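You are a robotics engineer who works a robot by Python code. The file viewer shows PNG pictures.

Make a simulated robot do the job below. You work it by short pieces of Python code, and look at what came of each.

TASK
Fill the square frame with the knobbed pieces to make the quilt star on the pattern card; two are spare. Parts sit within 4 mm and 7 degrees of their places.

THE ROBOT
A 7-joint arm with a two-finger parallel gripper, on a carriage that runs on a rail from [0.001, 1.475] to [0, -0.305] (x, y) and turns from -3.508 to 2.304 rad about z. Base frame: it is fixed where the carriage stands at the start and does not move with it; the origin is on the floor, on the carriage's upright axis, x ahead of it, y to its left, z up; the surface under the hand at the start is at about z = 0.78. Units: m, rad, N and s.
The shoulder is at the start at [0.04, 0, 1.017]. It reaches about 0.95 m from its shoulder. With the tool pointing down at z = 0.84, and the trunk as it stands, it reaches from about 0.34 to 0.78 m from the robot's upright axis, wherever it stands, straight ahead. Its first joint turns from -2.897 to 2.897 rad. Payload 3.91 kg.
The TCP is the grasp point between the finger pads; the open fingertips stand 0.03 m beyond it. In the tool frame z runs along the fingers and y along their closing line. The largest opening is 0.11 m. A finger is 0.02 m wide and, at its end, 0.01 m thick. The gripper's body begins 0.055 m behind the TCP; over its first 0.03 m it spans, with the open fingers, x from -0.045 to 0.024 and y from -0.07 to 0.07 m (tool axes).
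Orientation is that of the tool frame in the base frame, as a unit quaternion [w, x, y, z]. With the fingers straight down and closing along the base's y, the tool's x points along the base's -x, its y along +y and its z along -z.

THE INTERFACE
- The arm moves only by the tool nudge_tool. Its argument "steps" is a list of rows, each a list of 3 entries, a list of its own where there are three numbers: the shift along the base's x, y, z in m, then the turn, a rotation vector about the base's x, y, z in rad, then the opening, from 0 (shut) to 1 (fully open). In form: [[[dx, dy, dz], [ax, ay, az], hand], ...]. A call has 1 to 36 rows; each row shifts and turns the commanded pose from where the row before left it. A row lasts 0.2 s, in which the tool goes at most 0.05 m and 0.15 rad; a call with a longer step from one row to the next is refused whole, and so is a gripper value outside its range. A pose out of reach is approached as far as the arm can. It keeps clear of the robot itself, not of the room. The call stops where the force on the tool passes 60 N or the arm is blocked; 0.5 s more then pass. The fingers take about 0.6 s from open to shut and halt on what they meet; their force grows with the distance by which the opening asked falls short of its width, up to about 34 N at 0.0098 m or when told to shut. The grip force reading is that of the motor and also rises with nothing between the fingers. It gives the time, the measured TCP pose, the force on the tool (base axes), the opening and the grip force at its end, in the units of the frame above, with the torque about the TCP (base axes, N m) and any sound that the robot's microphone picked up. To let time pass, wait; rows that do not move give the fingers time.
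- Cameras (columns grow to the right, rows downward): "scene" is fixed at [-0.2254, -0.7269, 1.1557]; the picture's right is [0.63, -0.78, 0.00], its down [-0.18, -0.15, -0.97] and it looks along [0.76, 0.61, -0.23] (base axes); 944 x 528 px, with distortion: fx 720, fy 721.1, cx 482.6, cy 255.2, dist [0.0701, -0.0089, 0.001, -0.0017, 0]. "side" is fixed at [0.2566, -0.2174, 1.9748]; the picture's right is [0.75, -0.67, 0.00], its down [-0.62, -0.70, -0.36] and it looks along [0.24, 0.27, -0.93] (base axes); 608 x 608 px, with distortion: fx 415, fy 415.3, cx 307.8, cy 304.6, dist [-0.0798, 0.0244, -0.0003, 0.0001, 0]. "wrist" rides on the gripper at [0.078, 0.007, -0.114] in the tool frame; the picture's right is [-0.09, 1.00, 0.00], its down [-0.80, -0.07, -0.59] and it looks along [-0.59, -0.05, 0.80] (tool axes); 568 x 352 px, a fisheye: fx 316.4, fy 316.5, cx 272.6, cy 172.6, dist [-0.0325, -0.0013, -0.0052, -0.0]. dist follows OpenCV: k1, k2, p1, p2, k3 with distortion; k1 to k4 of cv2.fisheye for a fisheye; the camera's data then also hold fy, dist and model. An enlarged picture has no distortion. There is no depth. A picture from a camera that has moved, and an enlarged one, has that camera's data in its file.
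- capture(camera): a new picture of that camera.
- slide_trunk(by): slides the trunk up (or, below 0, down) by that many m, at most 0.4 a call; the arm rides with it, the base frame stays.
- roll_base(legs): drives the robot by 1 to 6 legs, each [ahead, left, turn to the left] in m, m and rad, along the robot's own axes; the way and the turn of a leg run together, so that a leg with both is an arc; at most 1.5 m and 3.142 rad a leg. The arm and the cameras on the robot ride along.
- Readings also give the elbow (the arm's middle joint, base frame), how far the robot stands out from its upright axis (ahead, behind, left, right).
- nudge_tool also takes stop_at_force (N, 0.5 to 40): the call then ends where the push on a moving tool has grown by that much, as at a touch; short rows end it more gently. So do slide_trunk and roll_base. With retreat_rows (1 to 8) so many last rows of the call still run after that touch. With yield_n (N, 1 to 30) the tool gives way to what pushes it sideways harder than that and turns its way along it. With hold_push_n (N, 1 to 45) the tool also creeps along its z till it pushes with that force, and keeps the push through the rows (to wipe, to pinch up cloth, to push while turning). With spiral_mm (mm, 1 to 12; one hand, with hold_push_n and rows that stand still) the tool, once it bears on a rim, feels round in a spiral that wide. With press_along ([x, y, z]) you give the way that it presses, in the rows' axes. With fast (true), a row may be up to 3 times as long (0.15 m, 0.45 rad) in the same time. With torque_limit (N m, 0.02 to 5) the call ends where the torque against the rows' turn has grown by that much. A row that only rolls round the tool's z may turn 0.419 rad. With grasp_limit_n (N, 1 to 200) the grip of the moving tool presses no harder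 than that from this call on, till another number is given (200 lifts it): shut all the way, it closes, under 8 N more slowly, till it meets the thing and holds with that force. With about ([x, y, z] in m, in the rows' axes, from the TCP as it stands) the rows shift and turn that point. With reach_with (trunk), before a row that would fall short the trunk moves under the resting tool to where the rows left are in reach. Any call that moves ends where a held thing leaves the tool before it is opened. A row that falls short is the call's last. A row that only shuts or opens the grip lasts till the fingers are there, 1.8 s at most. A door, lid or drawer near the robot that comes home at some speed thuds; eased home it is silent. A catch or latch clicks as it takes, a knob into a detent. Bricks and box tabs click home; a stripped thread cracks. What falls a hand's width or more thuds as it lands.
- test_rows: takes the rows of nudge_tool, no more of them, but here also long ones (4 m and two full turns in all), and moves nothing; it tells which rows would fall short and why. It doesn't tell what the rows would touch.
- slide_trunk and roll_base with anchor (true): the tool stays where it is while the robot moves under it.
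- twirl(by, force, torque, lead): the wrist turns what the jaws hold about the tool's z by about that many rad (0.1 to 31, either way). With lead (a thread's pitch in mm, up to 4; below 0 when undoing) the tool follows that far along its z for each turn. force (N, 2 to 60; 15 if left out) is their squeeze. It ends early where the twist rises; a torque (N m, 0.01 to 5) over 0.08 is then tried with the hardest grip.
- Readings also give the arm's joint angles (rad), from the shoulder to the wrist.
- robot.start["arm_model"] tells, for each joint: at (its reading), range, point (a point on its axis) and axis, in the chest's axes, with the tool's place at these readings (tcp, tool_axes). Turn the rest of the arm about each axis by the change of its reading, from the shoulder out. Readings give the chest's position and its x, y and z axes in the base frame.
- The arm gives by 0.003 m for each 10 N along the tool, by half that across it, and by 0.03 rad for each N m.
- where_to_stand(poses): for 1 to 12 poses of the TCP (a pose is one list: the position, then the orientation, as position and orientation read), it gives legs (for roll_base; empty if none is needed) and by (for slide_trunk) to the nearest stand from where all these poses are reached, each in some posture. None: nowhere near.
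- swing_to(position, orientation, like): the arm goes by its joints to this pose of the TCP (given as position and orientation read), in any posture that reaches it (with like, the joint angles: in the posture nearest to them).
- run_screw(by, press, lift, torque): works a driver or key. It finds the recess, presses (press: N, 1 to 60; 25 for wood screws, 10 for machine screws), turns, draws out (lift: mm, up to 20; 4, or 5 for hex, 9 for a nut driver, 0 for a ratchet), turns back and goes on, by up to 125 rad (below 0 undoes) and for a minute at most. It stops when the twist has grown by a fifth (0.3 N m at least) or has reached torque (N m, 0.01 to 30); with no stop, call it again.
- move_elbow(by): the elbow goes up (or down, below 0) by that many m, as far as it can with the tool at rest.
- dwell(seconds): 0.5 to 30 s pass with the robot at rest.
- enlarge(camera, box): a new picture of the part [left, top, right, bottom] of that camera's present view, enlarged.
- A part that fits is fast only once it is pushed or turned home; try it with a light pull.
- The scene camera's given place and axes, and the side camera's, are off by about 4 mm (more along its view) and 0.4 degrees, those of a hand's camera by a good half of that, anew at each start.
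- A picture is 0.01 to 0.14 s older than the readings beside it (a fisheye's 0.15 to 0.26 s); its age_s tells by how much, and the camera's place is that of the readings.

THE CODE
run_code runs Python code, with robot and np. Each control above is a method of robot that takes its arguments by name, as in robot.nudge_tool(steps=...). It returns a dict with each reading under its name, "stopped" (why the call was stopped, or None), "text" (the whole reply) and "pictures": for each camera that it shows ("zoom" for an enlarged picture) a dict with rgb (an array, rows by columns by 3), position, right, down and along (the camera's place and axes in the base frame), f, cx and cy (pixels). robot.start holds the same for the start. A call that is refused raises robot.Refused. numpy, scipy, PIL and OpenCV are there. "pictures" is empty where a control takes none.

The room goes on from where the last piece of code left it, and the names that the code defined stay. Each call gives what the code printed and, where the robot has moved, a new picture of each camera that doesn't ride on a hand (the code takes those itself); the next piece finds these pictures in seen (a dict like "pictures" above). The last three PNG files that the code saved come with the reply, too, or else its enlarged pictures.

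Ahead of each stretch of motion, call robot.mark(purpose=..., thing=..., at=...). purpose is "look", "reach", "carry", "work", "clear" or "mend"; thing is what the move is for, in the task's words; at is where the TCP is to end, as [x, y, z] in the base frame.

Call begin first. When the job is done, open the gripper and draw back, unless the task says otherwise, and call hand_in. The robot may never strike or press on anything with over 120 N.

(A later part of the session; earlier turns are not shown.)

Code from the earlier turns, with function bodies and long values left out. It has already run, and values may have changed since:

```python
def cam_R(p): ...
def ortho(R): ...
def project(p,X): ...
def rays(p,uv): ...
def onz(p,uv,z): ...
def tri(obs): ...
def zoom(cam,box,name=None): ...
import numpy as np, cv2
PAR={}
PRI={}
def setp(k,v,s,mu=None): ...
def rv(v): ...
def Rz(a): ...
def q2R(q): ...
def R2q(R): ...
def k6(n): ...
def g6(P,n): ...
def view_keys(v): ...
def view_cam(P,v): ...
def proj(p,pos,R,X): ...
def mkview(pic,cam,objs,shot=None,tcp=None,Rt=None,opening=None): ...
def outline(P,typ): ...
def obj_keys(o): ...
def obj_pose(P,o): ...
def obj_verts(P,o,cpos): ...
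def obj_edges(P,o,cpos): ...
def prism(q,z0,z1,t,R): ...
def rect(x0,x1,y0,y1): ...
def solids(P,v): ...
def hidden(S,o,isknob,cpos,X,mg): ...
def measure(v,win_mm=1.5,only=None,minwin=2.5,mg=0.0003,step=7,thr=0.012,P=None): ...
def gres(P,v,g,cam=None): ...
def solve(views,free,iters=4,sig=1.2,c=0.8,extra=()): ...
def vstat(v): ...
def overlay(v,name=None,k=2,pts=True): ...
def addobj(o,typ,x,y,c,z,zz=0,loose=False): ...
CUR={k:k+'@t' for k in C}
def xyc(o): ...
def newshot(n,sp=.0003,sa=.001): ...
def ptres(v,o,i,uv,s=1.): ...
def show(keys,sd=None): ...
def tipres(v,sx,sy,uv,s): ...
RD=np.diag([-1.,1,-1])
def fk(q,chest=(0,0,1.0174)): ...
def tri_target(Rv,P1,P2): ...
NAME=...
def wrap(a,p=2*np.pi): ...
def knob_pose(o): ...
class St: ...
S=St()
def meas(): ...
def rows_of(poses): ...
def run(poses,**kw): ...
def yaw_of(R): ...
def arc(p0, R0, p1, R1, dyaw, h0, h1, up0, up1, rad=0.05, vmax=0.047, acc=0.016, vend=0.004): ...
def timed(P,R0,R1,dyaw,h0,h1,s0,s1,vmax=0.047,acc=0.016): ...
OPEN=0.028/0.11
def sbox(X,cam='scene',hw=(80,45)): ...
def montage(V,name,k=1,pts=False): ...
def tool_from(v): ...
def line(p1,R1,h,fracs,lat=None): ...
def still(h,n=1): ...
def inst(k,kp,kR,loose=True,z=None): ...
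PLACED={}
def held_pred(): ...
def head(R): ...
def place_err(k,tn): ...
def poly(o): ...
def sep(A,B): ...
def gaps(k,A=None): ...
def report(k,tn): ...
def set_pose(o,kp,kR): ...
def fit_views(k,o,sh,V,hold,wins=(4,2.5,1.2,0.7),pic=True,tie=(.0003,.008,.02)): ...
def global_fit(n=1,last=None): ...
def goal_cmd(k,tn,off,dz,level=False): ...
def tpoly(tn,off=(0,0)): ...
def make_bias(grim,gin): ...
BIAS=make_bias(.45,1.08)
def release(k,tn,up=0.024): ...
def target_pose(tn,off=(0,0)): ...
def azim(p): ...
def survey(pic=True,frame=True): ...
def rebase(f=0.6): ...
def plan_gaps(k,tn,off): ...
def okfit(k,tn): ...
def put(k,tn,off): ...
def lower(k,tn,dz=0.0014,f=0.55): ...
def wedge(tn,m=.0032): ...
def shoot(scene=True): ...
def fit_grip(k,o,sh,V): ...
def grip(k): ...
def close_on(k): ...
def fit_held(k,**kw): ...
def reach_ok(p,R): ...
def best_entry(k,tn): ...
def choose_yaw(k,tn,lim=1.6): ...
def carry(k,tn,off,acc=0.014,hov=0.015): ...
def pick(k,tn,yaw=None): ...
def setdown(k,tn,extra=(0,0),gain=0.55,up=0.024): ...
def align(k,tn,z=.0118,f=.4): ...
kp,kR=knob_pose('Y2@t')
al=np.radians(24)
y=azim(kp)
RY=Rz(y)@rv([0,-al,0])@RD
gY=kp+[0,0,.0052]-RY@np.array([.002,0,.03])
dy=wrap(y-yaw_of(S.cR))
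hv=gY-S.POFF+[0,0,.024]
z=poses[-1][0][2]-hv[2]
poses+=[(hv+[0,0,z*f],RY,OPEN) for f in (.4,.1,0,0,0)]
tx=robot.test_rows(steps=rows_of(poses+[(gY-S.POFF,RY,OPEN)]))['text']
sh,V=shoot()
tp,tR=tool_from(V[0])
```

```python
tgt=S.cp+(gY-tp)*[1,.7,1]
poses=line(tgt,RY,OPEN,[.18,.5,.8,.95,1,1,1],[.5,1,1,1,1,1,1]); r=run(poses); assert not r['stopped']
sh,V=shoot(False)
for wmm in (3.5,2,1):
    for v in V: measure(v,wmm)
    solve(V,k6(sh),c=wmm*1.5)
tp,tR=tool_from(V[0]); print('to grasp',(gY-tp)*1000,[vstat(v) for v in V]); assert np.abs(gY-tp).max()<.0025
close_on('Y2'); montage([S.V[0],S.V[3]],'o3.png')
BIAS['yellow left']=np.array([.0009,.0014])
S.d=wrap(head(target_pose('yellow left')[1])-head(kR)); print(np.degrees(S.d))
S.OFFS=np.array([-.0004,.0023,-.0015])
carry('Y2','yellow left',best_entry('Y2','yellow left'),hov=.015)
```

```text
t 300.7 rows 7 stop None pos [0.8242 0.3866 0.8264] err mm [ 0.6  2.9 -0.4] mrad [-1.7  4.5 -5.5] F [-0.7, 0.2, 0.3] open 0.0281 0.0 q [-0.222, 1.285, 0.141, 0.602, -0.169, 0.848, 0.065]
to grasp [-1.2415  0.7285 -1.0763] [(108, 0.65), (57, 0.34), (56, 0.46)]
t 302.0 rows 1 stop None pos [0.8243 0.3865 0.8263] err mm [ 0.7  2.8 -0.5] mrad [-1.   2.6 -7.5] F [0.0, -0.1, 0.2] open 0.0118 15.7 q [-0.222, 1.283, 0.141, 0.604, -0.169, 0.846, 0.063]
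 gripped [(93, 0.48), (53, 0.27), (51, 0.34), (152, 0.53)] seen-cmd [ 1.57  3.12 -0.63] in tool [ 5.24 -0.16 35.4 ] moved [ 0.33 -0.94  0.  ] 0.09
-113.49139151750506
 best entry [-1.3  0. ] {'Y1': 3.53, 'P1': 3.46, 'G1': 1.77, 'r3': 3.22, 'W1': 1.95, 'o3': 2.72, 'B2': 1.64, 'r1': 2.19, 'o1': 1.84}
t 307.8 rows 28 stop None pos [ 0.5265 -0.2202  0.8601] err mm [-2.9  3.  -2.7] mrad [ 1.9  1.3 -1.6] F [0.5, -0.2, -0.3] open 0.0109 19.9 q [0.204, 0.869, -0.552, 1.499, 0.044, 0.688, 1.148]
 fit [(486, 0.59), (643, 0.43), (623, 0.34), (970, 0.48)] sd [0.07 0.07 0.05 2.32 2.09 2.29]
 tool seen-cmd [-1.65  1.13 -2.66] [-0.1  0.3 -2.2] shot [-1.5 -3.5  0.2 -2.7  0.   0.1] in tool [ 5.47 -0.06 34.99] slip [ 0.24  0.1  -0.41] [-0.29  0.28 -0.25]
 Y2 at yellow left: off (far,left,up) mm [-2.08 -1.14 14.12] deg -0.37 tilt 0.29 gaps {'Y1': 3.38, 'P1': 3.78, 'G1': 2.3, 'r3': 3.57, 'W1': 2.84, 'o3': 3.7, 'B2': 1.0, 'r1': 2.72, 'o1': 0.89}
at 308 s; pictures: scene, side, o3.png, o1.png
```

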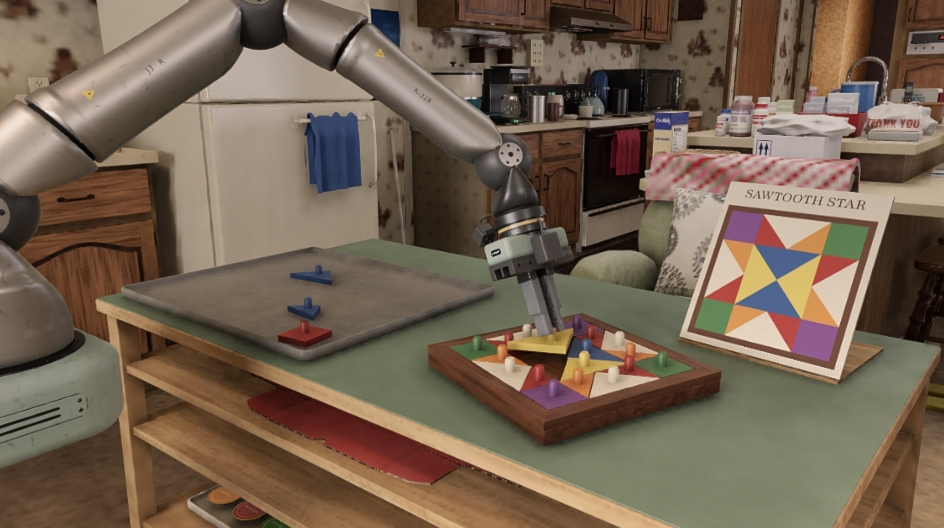

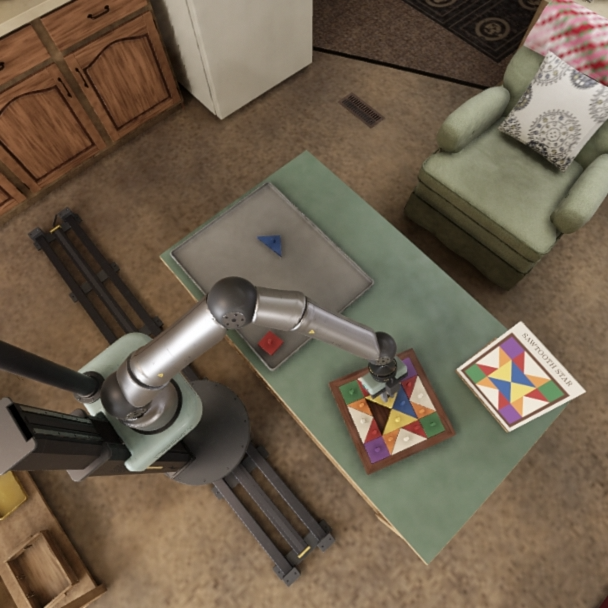

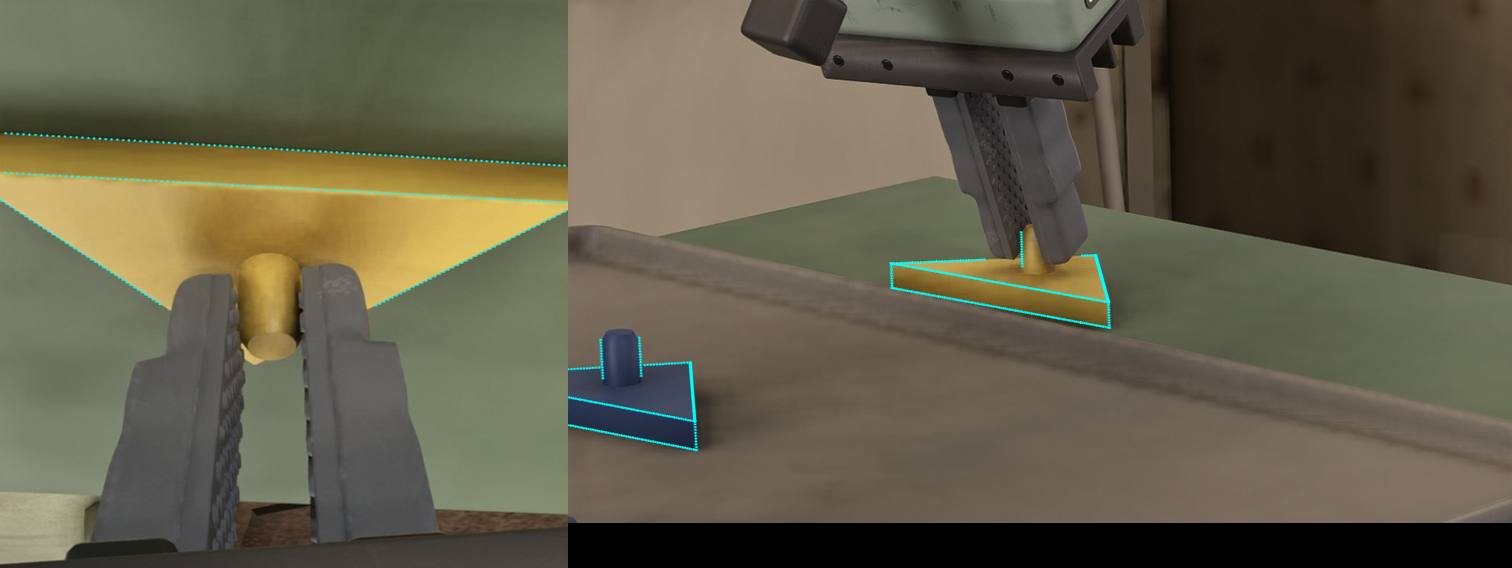

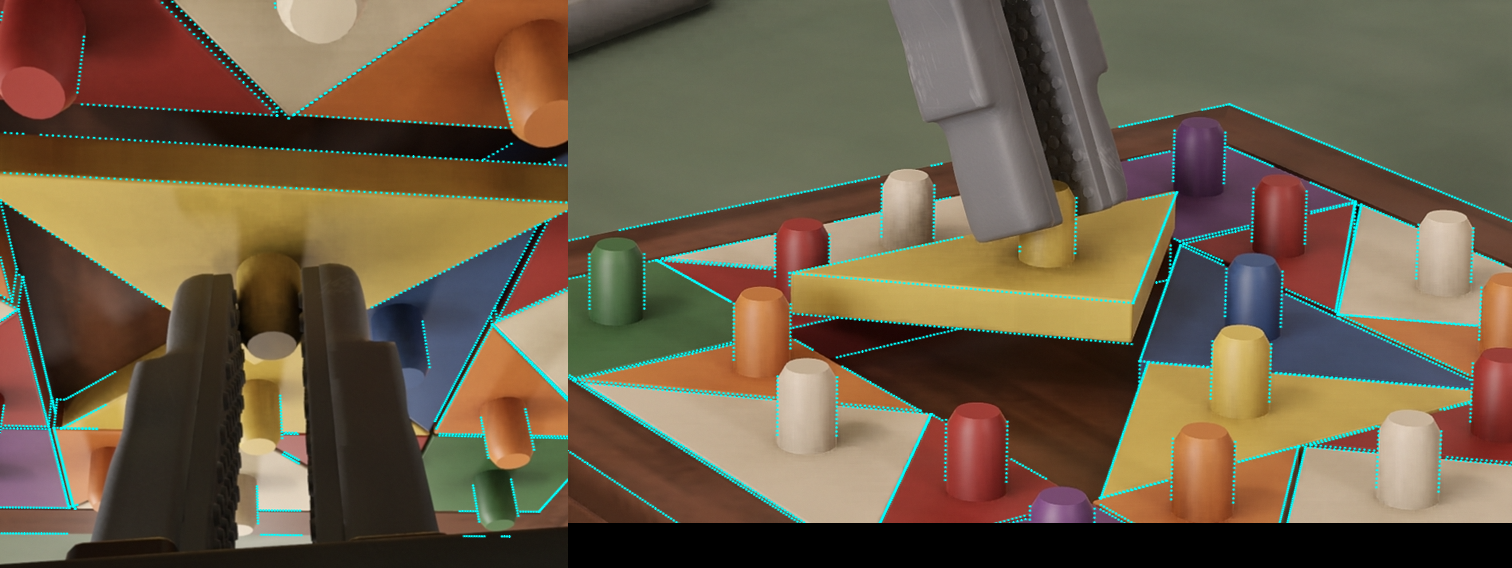

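```python
BIAS['yellow left']=np.array([.0009,.0011]); S.off=np.array([-.0013,0])-BIAS['yellow left']
lower('Y2','yellow left',f=0.6,dz=.0013)
```

```text
entry gaps {'Y1': 3.53, 'P1': 3.46, 'G1': 1.77, 'r3': 3.22, 'W1': 1.95, 'o3': 2.72, 'B2': 1.64, 'r1': 2.19, 'o1': 1.84} end gaps {'Y1': 2.76, 'P1': 1.26, 'G1': 3.44, 'r3': 1.48, 'W1': 0.85, 'o3': 1.62, 'B2': 0.86, 'r1': 1.1, 'o1': 4.04}
t 310.2 rows 11 stop None pos [ 0.5326 -0.2192  0.8478] err mm [ 0.5  3.6 -1.4] mrad [ 3.3  1.  -2.4] F [0.0, 0.4, -0.8] open 0.0109 20.3 q [0.208, 0.894, -0.543, 1.491, 0.049, 0.67, 1.148]
 mean force [0.18, 0.14, -0.16]
 fit [(452, 0.78), (647, 0.54), (573, 0.43), (1116, 0.55)] sd [0.08 0.07 0.05 2.33 1.88 2.45]
 tool seen-cmd [-0.49  1.19 -2.05] [ 0.   0.2 -0.1] shot [-0.7 -3.5 -0.3 -2.5 -0.4  0.3] in tool [ 5.54 -0.06 34.91] slip [ 0.07 -0.   -0.08] [0.11 0.04 0.09]
 Y2 at yellow left: off (far,left,up) mm [1.51 0.73 1.26] deg 0.21 tilt 0.17 gaps {'Y1': 2.23, 'P1': 0.61, 'G1': 3.65, 'r3': 0.95, 'W1': 0.96, 'o3': 1.52, 'B2': 0.14, 'r1': 1.4, 'o1': 4.25}
 aim [0.9 1.1]
at 310 s; pictures: scene, side, o1.png
```

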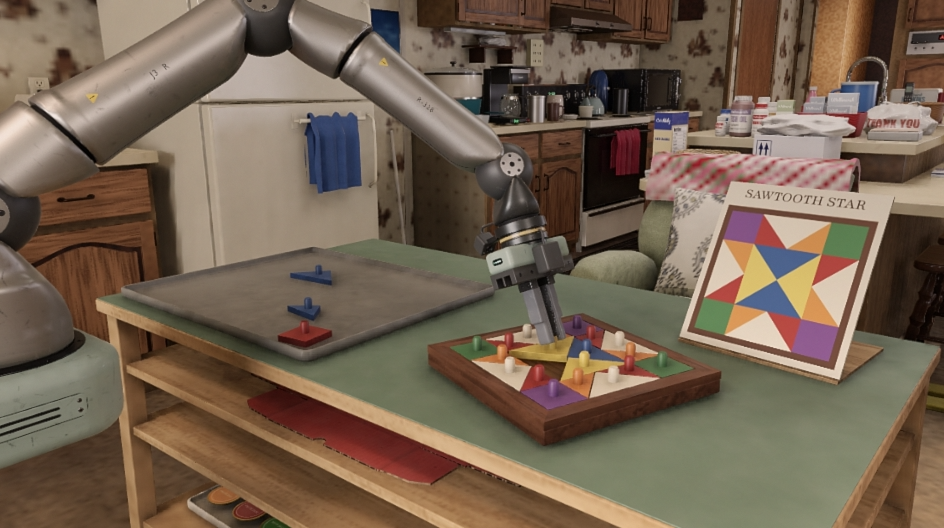

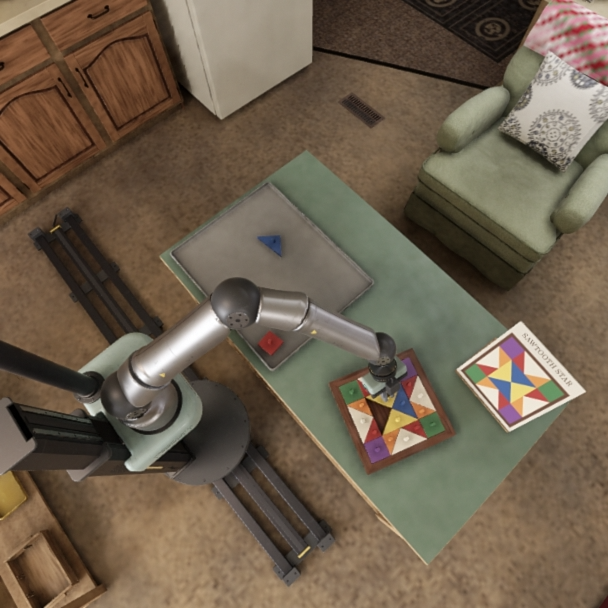

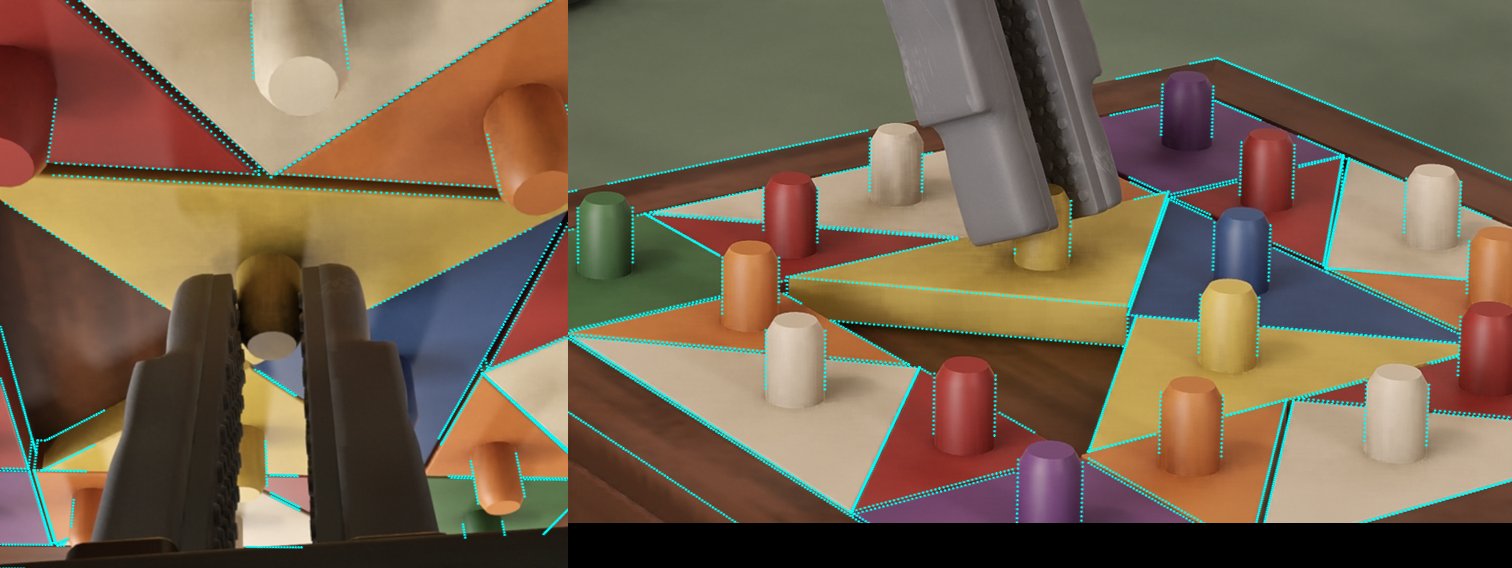

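```python
BIAS['yellow left']=np.array([.0014,.0009])
setdown('Y2','yellow left',up=.026)
S.POFF=np.array([.0008,.003,-.001]); S.OFFS=np.array([-.0004,.002,-.0017])
BIAS['blue near']=np.array([.0003,0])
pick('B1','blue near'); survey()
carry('B1','blue near',best_entry('B1','blue near'),hov=.0138)
```

```text
t 311.4 rows 4 stop None pos [ 0.5325 -0.2212  0.846 ] err mm [ 0.3  1.6 -2.2] mrad [ 3.3  1.  -2.4] F [0.5, -0.2, 1.1] open 0.0109 19.6 q [0.211, 0.895, -0.543, 1.491, 0.049, 0.668, 1.147]
 fit [(448, 0.91), (644, 0.68), (566, 0.61), (1116, 0.56)] sd [0.08 0.07 0.05 2.35 1.95 2.48]
 tool seen-cmd [-0.72 -0.24 -2.12] [-0.   0.1 -0.2] shot [-0.2 -3.8  0.1 -2.6 -1.1 -0.6] in tool [ 5.61 -0.12 34.83] slip [ 0.07 -0.06 -0.08] [0.11 0.   0.05]
 Y2 at yellow left: off (far,left,up) mm [ 1.72 -0.6   0.18] deg 0.26 tilt 0.06 gaps {'Y1': 1.45, 'P1': 1.91, 'G1': 3.84, 'r3': -0.01, 'W1': 2.3, 'o3': 2.82, 'B2': -0.98, 'r1': 2.74, 'o1': 4.45}
Traceback (most recent call last):
  File "code55", line 3, in <module>
    setdown('Y2','yellow left',up=.026)
    ~~~~~~~^^^^^^^^^^^^^^^^^^^^^^^^^^^^
  File "code46", line 12, in setdown
    e=place_err(k,tn)[0]; assert e[2]<.0015 and np.abs(e[:2]-BIAS[tn]).max()<.0014
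                                 ^^^^^^^^^^^^^^^^^^^^^^^^^^^^^^^^^^^^^^^^^^^^^^^^^
AssertionError
at 311 s; pictures: scene, side, 751_zoom.png, 752_zoom.png, 753_zoom.png
```

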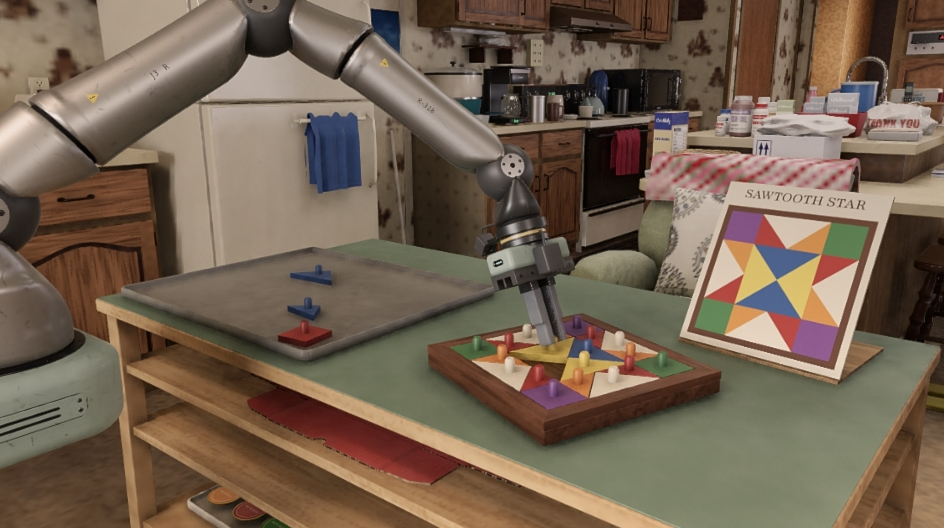

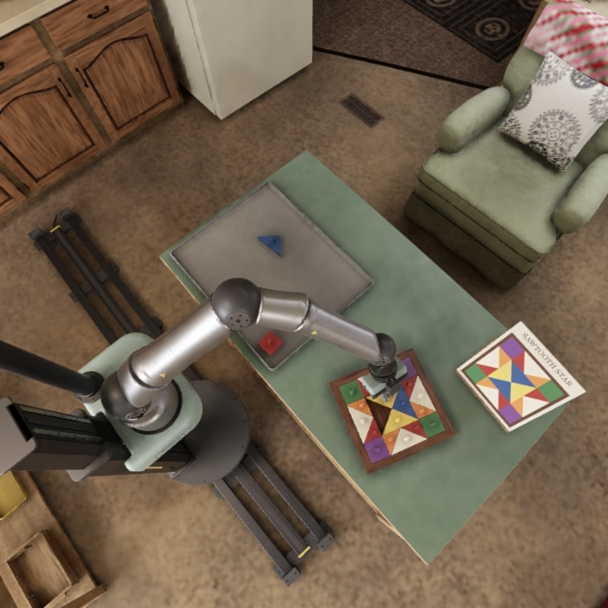

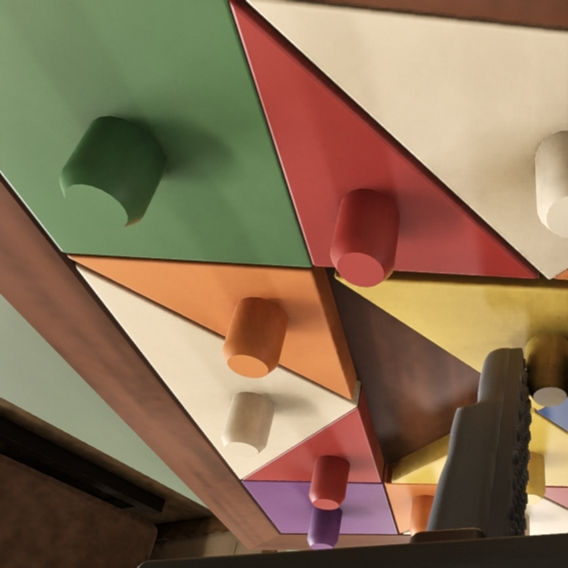

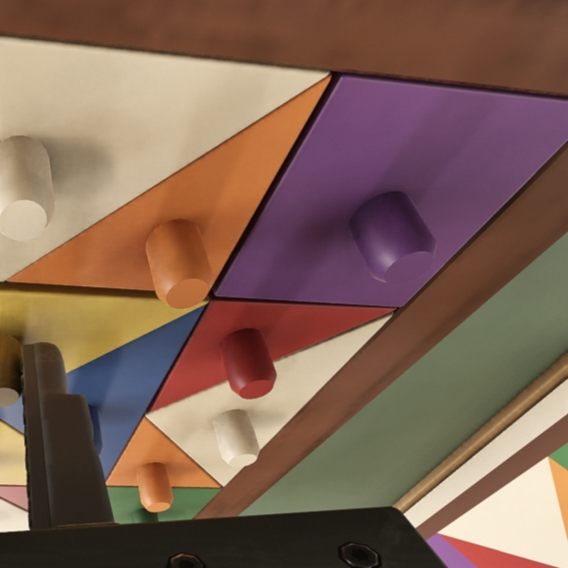

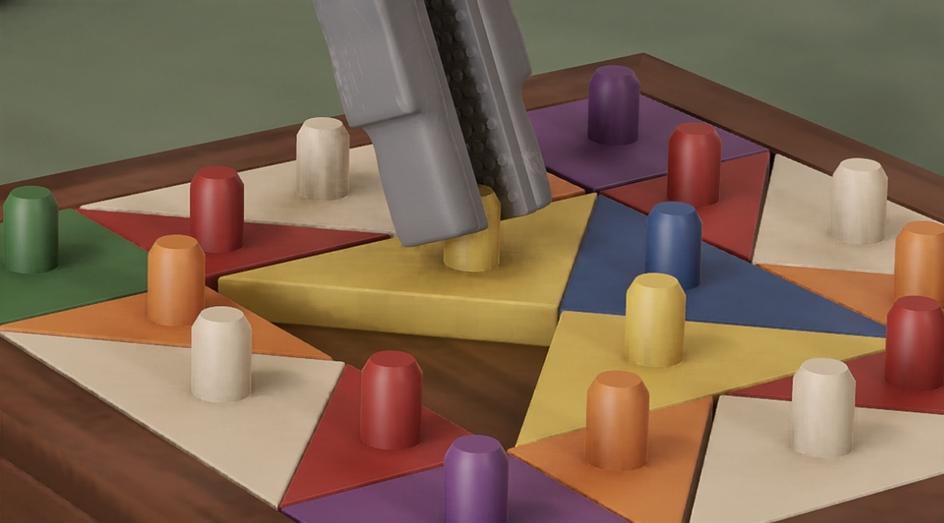

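```python
release('Y2','yellow left',up=.026)
S.POFF=np.array([.0008,.0028,-.001]); S.OFFS=np.array([-.0004,.0018,-.0017])
BIAS['blue near']=np.array([.0003,0])
pick('B1','blue near'); survey(); survey()
carry('B1','blue near',best_entry('B1','blue near'),hov=.0138)
```

```text
t 312.9 rows 4 stop None pos [ 0.531  -0.222   0.8715] err mm [-1.2  0.8 -2.7] mrad [ 0.5  1.2 -2.3] F [-0.2, -0.6, 1.2] open 0.0281 0.1 q [0.206, 0.855, -0.553, 1.484, 0.042, 0.712, 1.136]
pick B1 yaw -24 turn on the way 75 turn in carry -26
t 317.1 rows 21 stop None pos [0.6177 0.3605 0.8297] err mm [-0.   1.8 -2.1] mrad [ 1.7  7.8 -4.1] F [0.1, -0.2, -0.2] open 0.0281 0.0 q [-0.307, 0.85, -0.002, 1.431, 0.005, 0.867, 0.728]
 before grip: knob in tool [-0.8  0.6 32.8] [(103, 0.19), (59, 0.24), (45, 0.21)]
t 318.7 rows 1 stop None pos [0.6176 0.3606 0.8298] err mm [-0.1  1.9 -2. ] mrad [-3.1  4.7 -2.2] F [0.8, -0.6, 0.7] open 0.0113 16.1 q [-0.312, 0.848, -0.003, 1.433, 0.002, 0.866, 0.731]
 gripped [(97, 0.16), (57, 0.17), (43, 0.23), (195, 0.62)] seen-cmd [ 0.51  2.9  -2.17] in tool [-0.33 -0.44 31.83] moved [-0.25 -0.44  0.  ] 0.17
survey [0.26, 0.31, 0.23, 0.33, 0.32, 0.32, 0.39, 0.46] frame moved [ 0.02 -0.07  0.72] seat-floor 0.89
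 B2 at blue far: off (far,left,up) mm [ 0.59 -0.76  0.  ] deg 0.2 tilt 0.0 gaps {'G2': 0.9, 'r4': 1.46, 'o2': 0.61, 'Y1': 0.34, 'P1': 2.89, 'W3': 0.72, 'r3': 0.72, 'o3': 3.8, 'Y2': 0.64}
 Y2 at yellow left: off (far,left,up) mm [ 1.51 -0.23  0.  ] deg 0.23 tilt 0.0 gaps {'Y1': 1.53, 'P1': 1.58, 'G1': 3.63, 'r3': 0.36, 'W1': 1.93, 'o3': 2.5, 'B2': 0.64, 'r1': 2.27, 'o1': 4.23}
survey [0.25, 0.31, 0.22, 0.33, 0.32, 0.33, 0.38, 0.46] frame moved [ 0.02 -0.06  0.72] seat-floor 0.89
 Y2 at yellow left: off (far,left,up) mm [ 1.51 -0.23  0.  ] deg 0.23 tilt 0.0 gaps {'Y1': 1.53, 'P1': 1.58, 'G1': 3.63, 'r3': 0.38, 'W1': 1.93, 'o3': 2.5, 'B2': 0.65, 'r1': 2.27, 'o1': 4.23}
 best entry [0.1 0. ] {'P2': 2.43, 'o4': 1.62, 'r2': 1.68, 'Y1': 2.55, 'G1': 2.49, 'B2': 1.94, 'r1': 2.84, 'W2': 1.74, 'o1': 2.52, 'Y2': 1.58}
t 324.1 rows 26 stop None pos [ 0.4891 -0.2487  0.8578] err mm [ 1.1  2.9 -1.3] mrad [-1.   2.7  0.6] F [-0.1, -0.6, -0.7] open 0.0111 19.9 q [0.642, 0.84, -0.187, 1.377, 0.166, 0.942, 0.019]
 fit [(354, 0.52), (507, 0.51), (634, 0.44), (1156, 0.52)] sd [0.05 0.08 0.09 2.41 3.34 1.61]
 tool seen-cmd [ 0.07  2.32 -2.41] [-2.7  1.6 -0.3] shot [ 0.5 -1.5 -1.  -1.  -0.1  0.5] in tool [-0.17 -0.18 31.48] slip [ 0.16  0.26 -0.35] [ 0.39  0.44 -0.02]
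 B1 at blue near: off (far,left,up) mm [ 0.34  0.86 13.44] deg -0.04 tilt 0.38 gaps {'P2': 2.99, 'o4': 2.18, 'r2': 1.62, 'Y1': 2.93, 'G1': 1.95, 'B2': 2.32, 'r1': 1.65, 'W2': 1.72, 'o1': 2.54, 'Y2': 0.73}
at 324 s; pictures: scene, side, o2.png, o1.png
```

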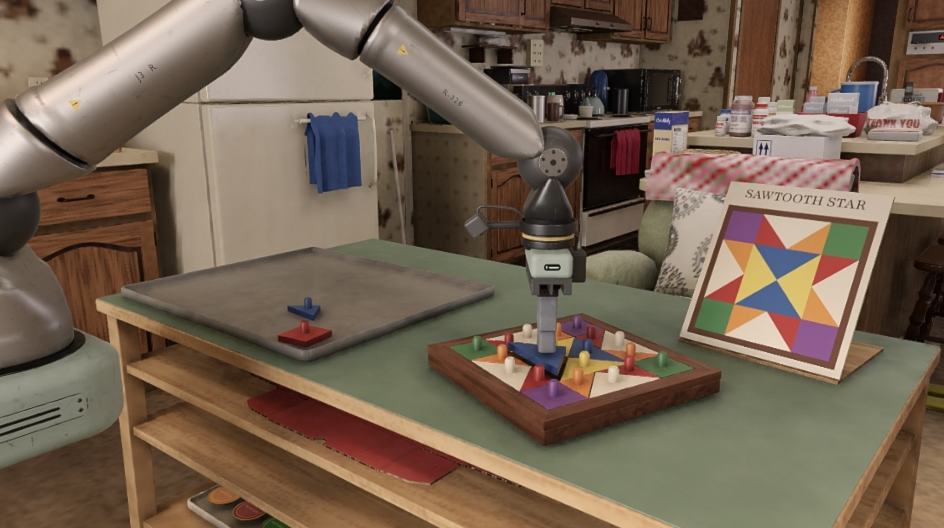

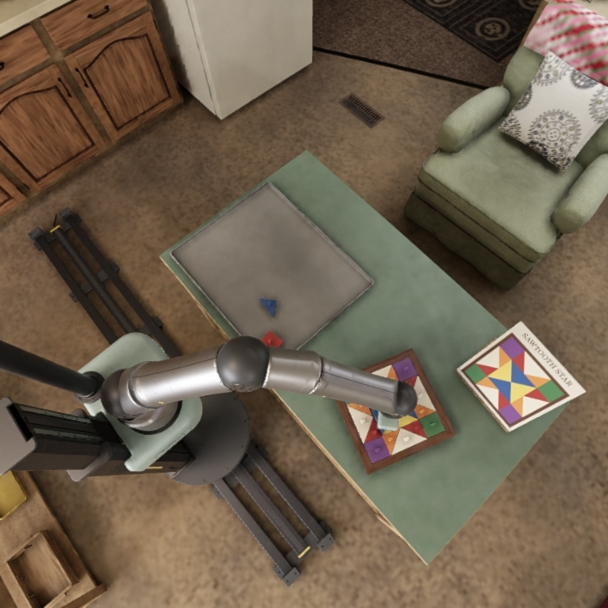

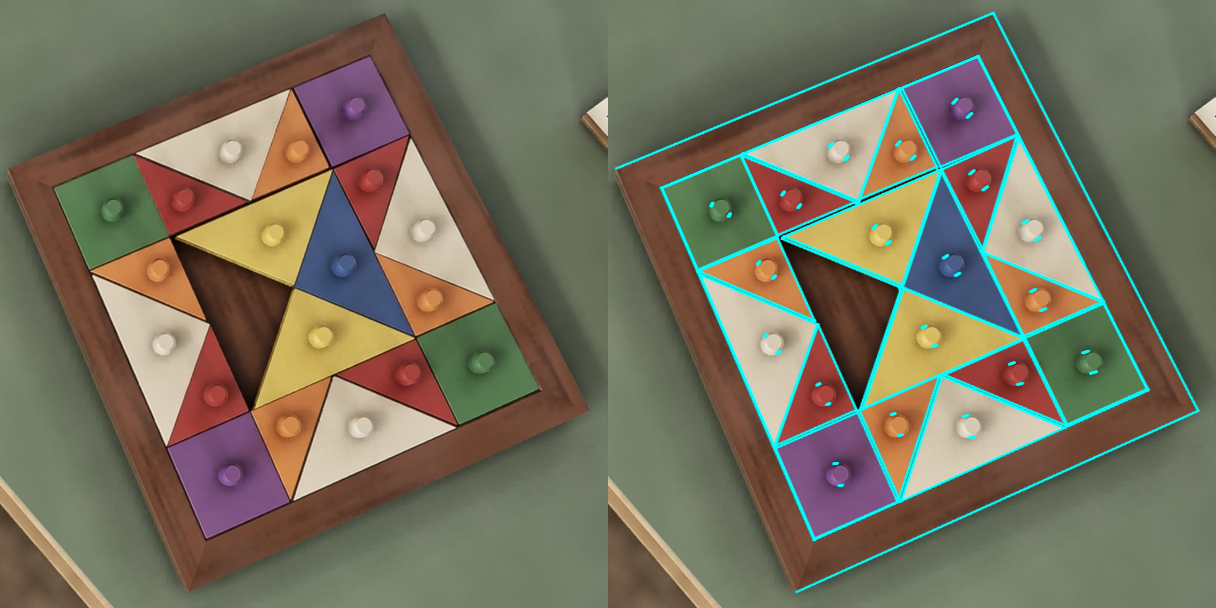

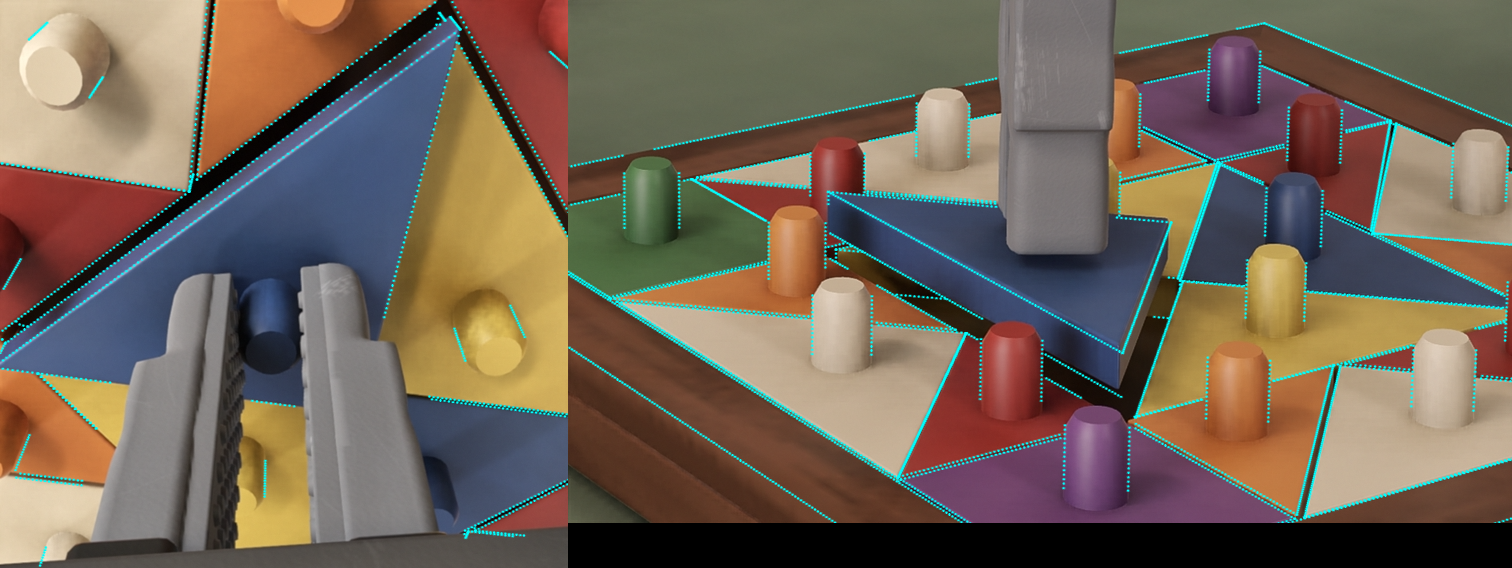

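```python
BIAS['blue near']=np.array([.0001,-.0001]); S.off=np.zeros(2)
lower('B1','blue near',f=0.5,dz=.0009)
```

```text
entry gaps {'P2': 2.33, 'o4': 1.52, 'r2': 1.68, 'Y1': 2.48, 'G1': 2.59, 'B2': 1.87, 'r1': 2.94, 'W2': 1.74, 'o1': 2.52, 'Y2': 1.65} end gaps {'P2': 2.33, 'o4': 1.52, 'r2': 1.68, 'Y1': 2.48, 'G1': 2.59, 'B2': 1.87, 'r1': 2.94, 'W2': 1.74, 'o1': 2.52, 'Y2': 1.65}
t 326.5 rows 11 stop None pos [ 0.4865 -0.2494  0.846 ] err mm [-1.2  2.7 -0.2] mrad [-1.   2.7 -0.2] F [-0.9, 0.1, 0.1] open 0.0111 19.7 q [0.646, 0.855, -0.183, 1.384, 0.169, 0.918, 0.016]
 mean force [0.12, 0.28, 0.2]
 fit [(329, 0.54), (492, 0.56), (603, 0.49), (1239, 0.48)] sd [0.06 0.08 0.08 2.2  3.03 1.74]
 tool seen-cmd [-0.74  2.74 -1.64] [-2.7  1.4 -0.9] shot [ 0.7 -2.  -1.3 -1.4 -1.1 -0. ] in tool [ 0.05 -0.02 31.18] slip [ 0.22  0.16 -0.3 ] [-0.25 -0.33  0.02]
 B1 at blue near: off (far,left,up) mm [-0.77  0.6   1.62] deg -0.01 tilt 0.05 gaps {'P2': 2.71, 'o4': 1.99, 'r2': 0.54, 'Y1': 3.55, 'G1': 1.57, 'B2': 2.94, 'r1': 1.92, 'W2': 0.6, 'o1': 1.39, 'Y2': 1.73}
 aim [ 0.1 -0.1]
at 327 s; pictures: scene, side, o1.png
```

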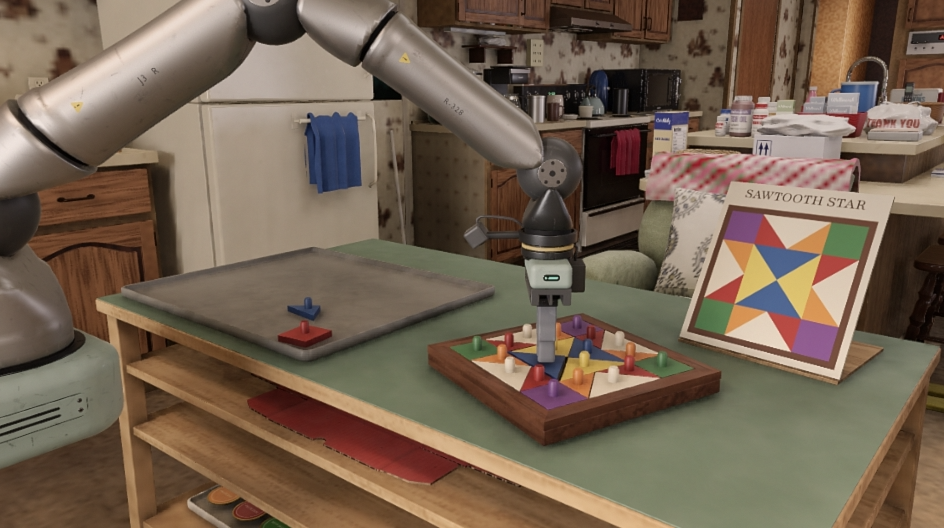

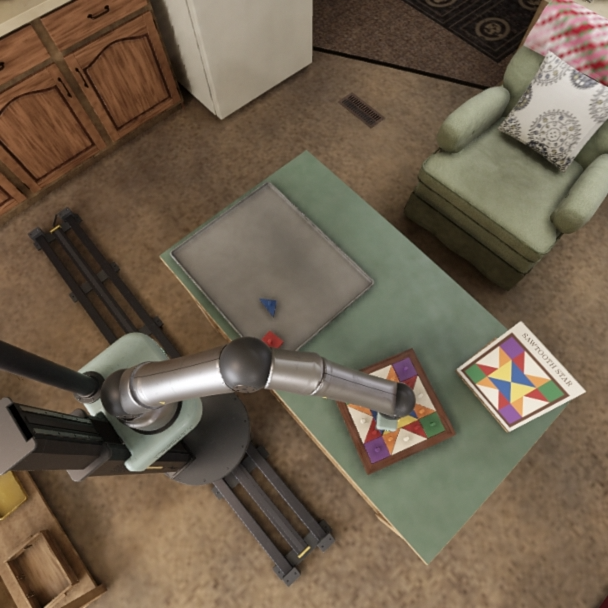

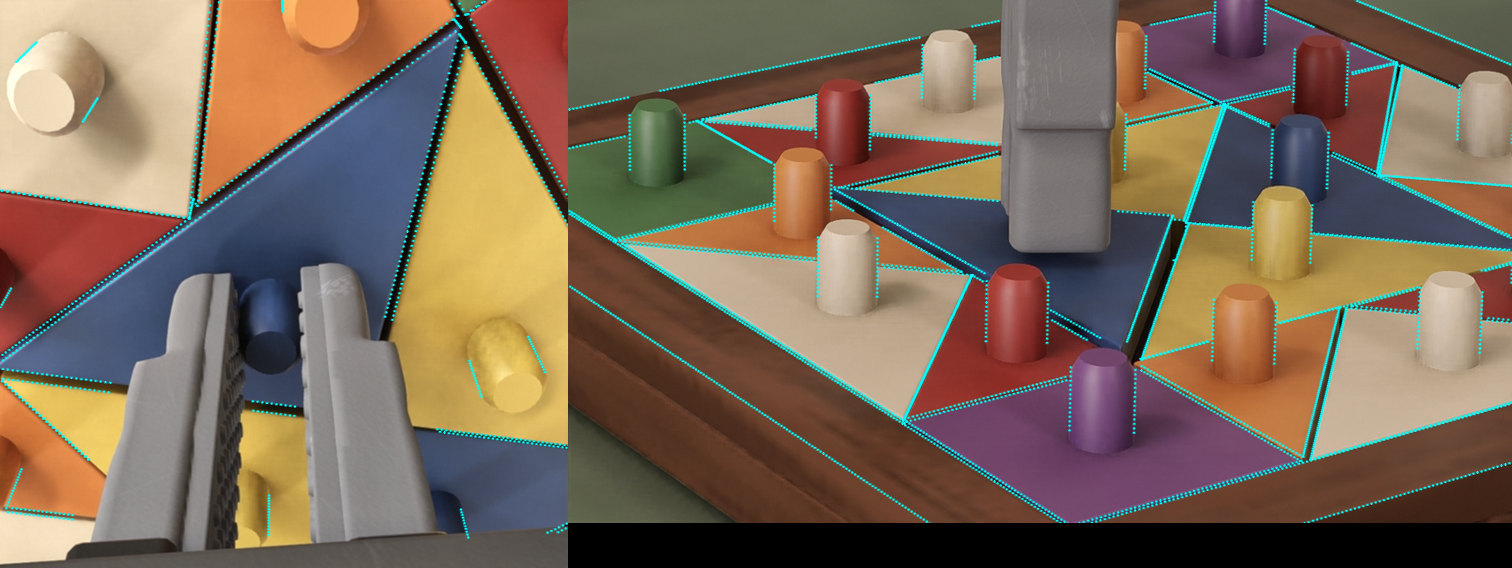

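```python
k,tn='B1','blue near'
e=place_err(k,tn)[0]; p1,_=goal_cmd(k,tn,e[:2]+(BIAS[tn]-e[:2])*.55,0.0002)
poses=line(p1,S.cR,0,[.15,.4,.75,1],[.5,.9,1,1]); run(poses+[poses[-1]]*2)
fit_held(k,wins=(2.5,1.2,.7),pic=False); report(k,tn); e=place_err(k,tn)[0]; assert e[2]<.0013 and np.abs(e[:2]).max()<.002
kp,kR=knob_pose(CUR[k]); end=np.array([.44,-.03,1.05]); a=S.cp+[0,0,.035]; t=np.linspace(0,1,100)[1:,None]
P=np.r_[S.cp[None],S.cp+(a-S.cp)*t,(1-t)**2*a+2*t*(1-t)*(a+[0,0,.09])+t*t*end]
poses=still(OPEN)+timed(P,S.cR,S.cR,0,OPEN,1.0,0.045,0.02,acc=.012)
print(robot.test_rows(steps=rows_of(poses))['text'])
robot.mark(purpose='clear',thing=NAME['B'],at=[float(x) for x in end])
run(poses)
o=inst(k,kp,kR,False,'z.seat'); PLACED[k]=tn
for x,s in zip(xyc(o),(.001,.001,.03)): PRI[x]=(PAR[x],s)
survey(); survey()
for k in PLACED:
    for x,s in zip(k6(CUR[k])[2:5],(.002,.03,.03)): PRI[x]=(0,s)
solve(S.SV,[x for k in PLACED for x in k6(CUR[k])])
for k,tn in PLACED.items():
    e,a,tl=place_err(k,tn); print('%-13s off %.1f mm  turn %.1f deg  height %.1f mm  tilt %.1f'%(tn,np.hypot(*e[:2])*1000,np.degrees(a),e[2]*1000,tl))
zoom('scene',[410,170,910,455],'o3.png');
```

```text
t 327.8 rows 6 stop None pos [ 0.4874 -0.2491  0.843 ] err mm [-0.6  3.6 -1.8] mrad [-1.   2.7 -0.2] F [-0.3, 0.1, -0.1] open 0.0111 19.8 q [0.646, 0.857, -0.183, 1.384, 0.169, 0.916, 0.016]
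 fit [(326, 0.48), (490, 0.57), (598, 0.52), (1245, 0.49)] sd [0.05 0.07 0.08 2.28 3.43 1.69]
 tool seen-cmd [-1.07  3.21 -1.78] [-2.7  1.3 -0.9] shot [ 0.6 -1.5 -1.3 -1.1 -3.6  0.4] in tool [ 0.19  0.   31.01] slip [ 0.14  0.02 -0.17] [-0.07 -0.03  0.  ]
 B1 at blue near: off (far,left,up) mm [-0.86  0.64  0.24] deg -0.01 tilt 0.12 gaps {'P2': 2.75, 'o4': 2.08, 'r2': 0.45, 'Y1': 3.64, 'G1': 1.53, 'B2': 3.03, 'r1': 1.88, 'W2': 0.52, 'o1': 1.3, 'Y2': 1.77}
every row is in reach
t 331.0 rows 13 stop None pos [ 0.4388 -0.0277  1.0481] err mm [-1.2  2.3 -1.9] mrad [-1.   2.7 -2.8] F [0.5, -0.8, 0.2] open 0.1087 0.0 q [0.307, 0.197, -0.187, 1.848, 0.038, 1.1, 0.379]
survey [0.24, 0.33, 0.22, 0.33, 0.3, 0.31, 0.36, 0.45] frame moved [ 0.02 -0.06  0.74] seat-floor 0.9
 r2 at red near: off (far,left,up) mm [-0.82 -0.4   0.  ] deg 0.06 tilt 0.0 gaps {'near': 0.83, 'P2': 1.08, 'o4': 1.62, 'Y1': 3.62, 'W2': 0.01, 'o1': 2.58, 'B1': 0.38}
 B1 at blue near: off (far,left,up) mm [-1.08  0.55  0.  ] deg -0.05 tilt 0.0 gaps {'P2': 2.7, 'o4': 2.22, 'r2': 0.38, 'Y1': 3.71, 'G1': 1.6, 'B2': 3.11, 'r1': 1.94, 'W2': 0.3, 'o1': 1.15, 'Y2': 1.91}
survey [0.24, 0.33, 0.22, 0.33, 0.3, 0.31, 0.36, 0.45] frame moved [ 0.02 -0.06  0.72] seat-floor 0.9
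 B1 at blue near: off (far,left,up) mm [-1.08  0.55  0.  ] deg -0.05 tilt 0.0 gaps {'P2': 2.69, 'o4': 2.22, 'r2': 0.38, 'Y1': 3.71, 'G1': 1.6, 'B2': 3.11, 'r1': 1.94, 'W2': 0.3, 'o1': 1.15, 'Y2': 1.91}
green FR      off 0.8 mm  turn -0.1 deg  height 0.1 mm  tilt 0.1
purple NR     off 1.2 mm  turn -0.3 deg  height 0.2 mm  tilt 0.1
white right   off 0.9 mm  turn -0.0 deg  height -0.1 mm  tilt 0.3
red right     off 1.0 mm  turn 0.4 deg  height 0.0 mm  tilt 0.2
orange right  off 0.7 mm  turn -0.1 deg  height 0.1 mm  tilt 0.6
orange far    off 0.9 mm  turn -0.8 deg  height -0.2 mm  tilt 0.4
red near      off 1.2 mm  turn 0.0 deg  height 0.3 mm  tilt 0.5
yellow right  off 1.7 mm  turn 0.0 deg  height 0.0 mm  tilt 0.2
purple FL     off 0.9 mm  turn -0.0 deg  height -0.0 mm  tilt 0.1
green NL      off 1.1 mm  turn 0.3 deg  height -0.2 mm  tilt 0.5
white far     off 0.6 mm  turn 0.4 deg  height -0.2 mm  tilt 0.1
red far       off 0.8 mm  turn 1.2 deg  height -0.0 mm  tilt 0.2
white left    off 1.0 mm  turn 0.0 deg  height -0.3 mm  tilt 0.5
orange left   off 1.8 mm  turn -0.2 deg  height -0.0 mm  tilt 0.6
blue far      off 0.9 mm  turn 0.2 deg  height -0.2 mm  tilt 0.4
red left      off 2.1 mm  turn 0.1 deg  height -0.0 mm  tilt 0.2
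white near    off 1.2 mm  turn -0.0 deg  height -0.0 mm  tilt 0.0
orange near   off 1.6 mm  turn -0.0 deg  height -0.0 mm  tilt 0.1
yellow left   off 1.5 mm  turn 0.2 deg  height -0.1 mm  tilt 0.0
blue near     off 1.2 mm  turn -0.0 deg  height 0.0 mm  tilt 0.1
at 331 s; pictures: scene, side, o2.png, o3.png
```

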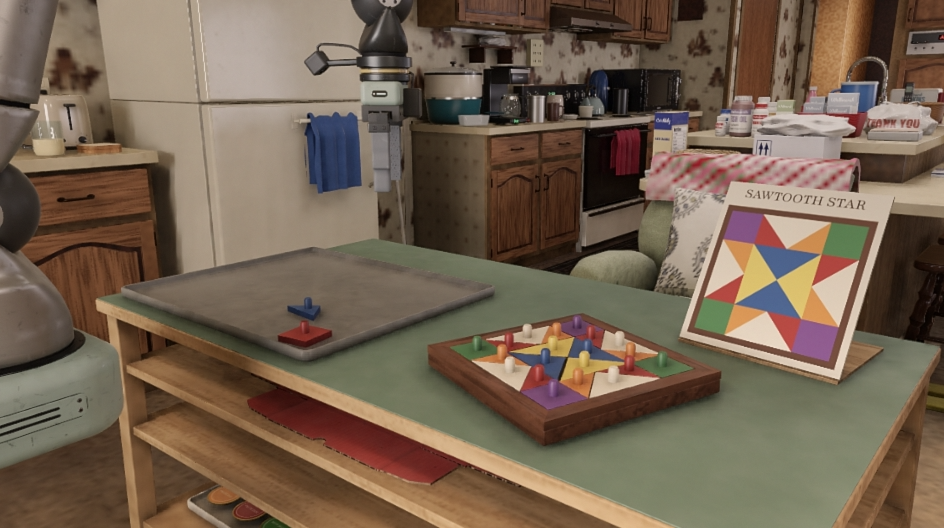

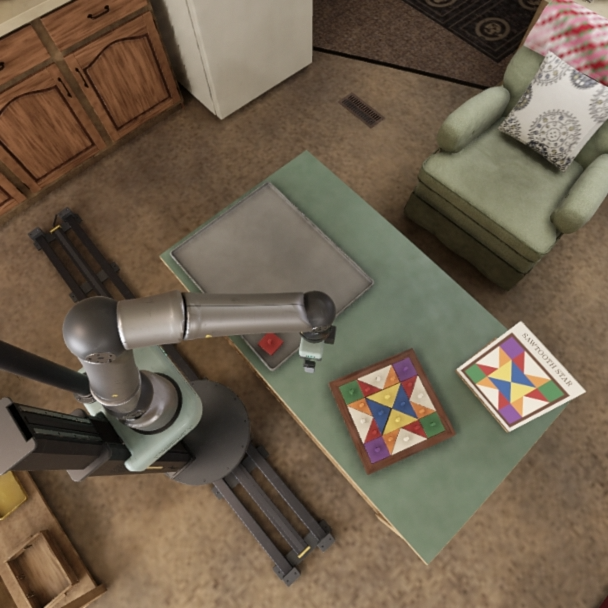

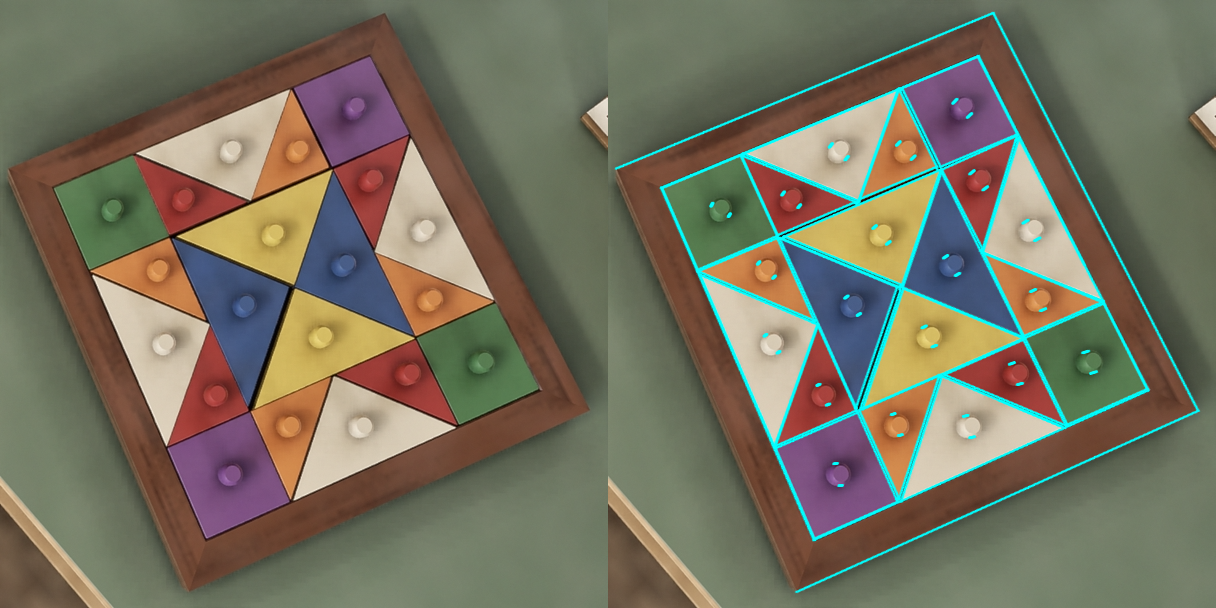

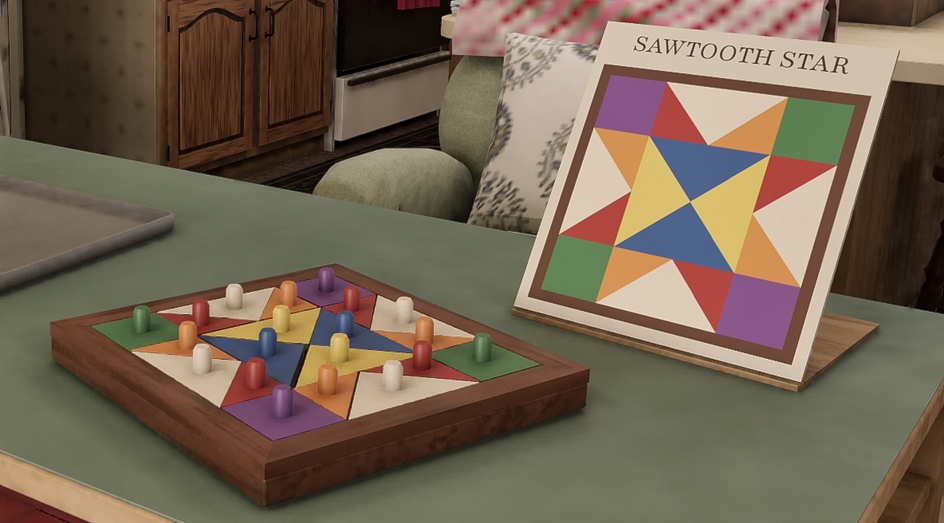

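Request:
hand_in()

```text
Handed in.
```

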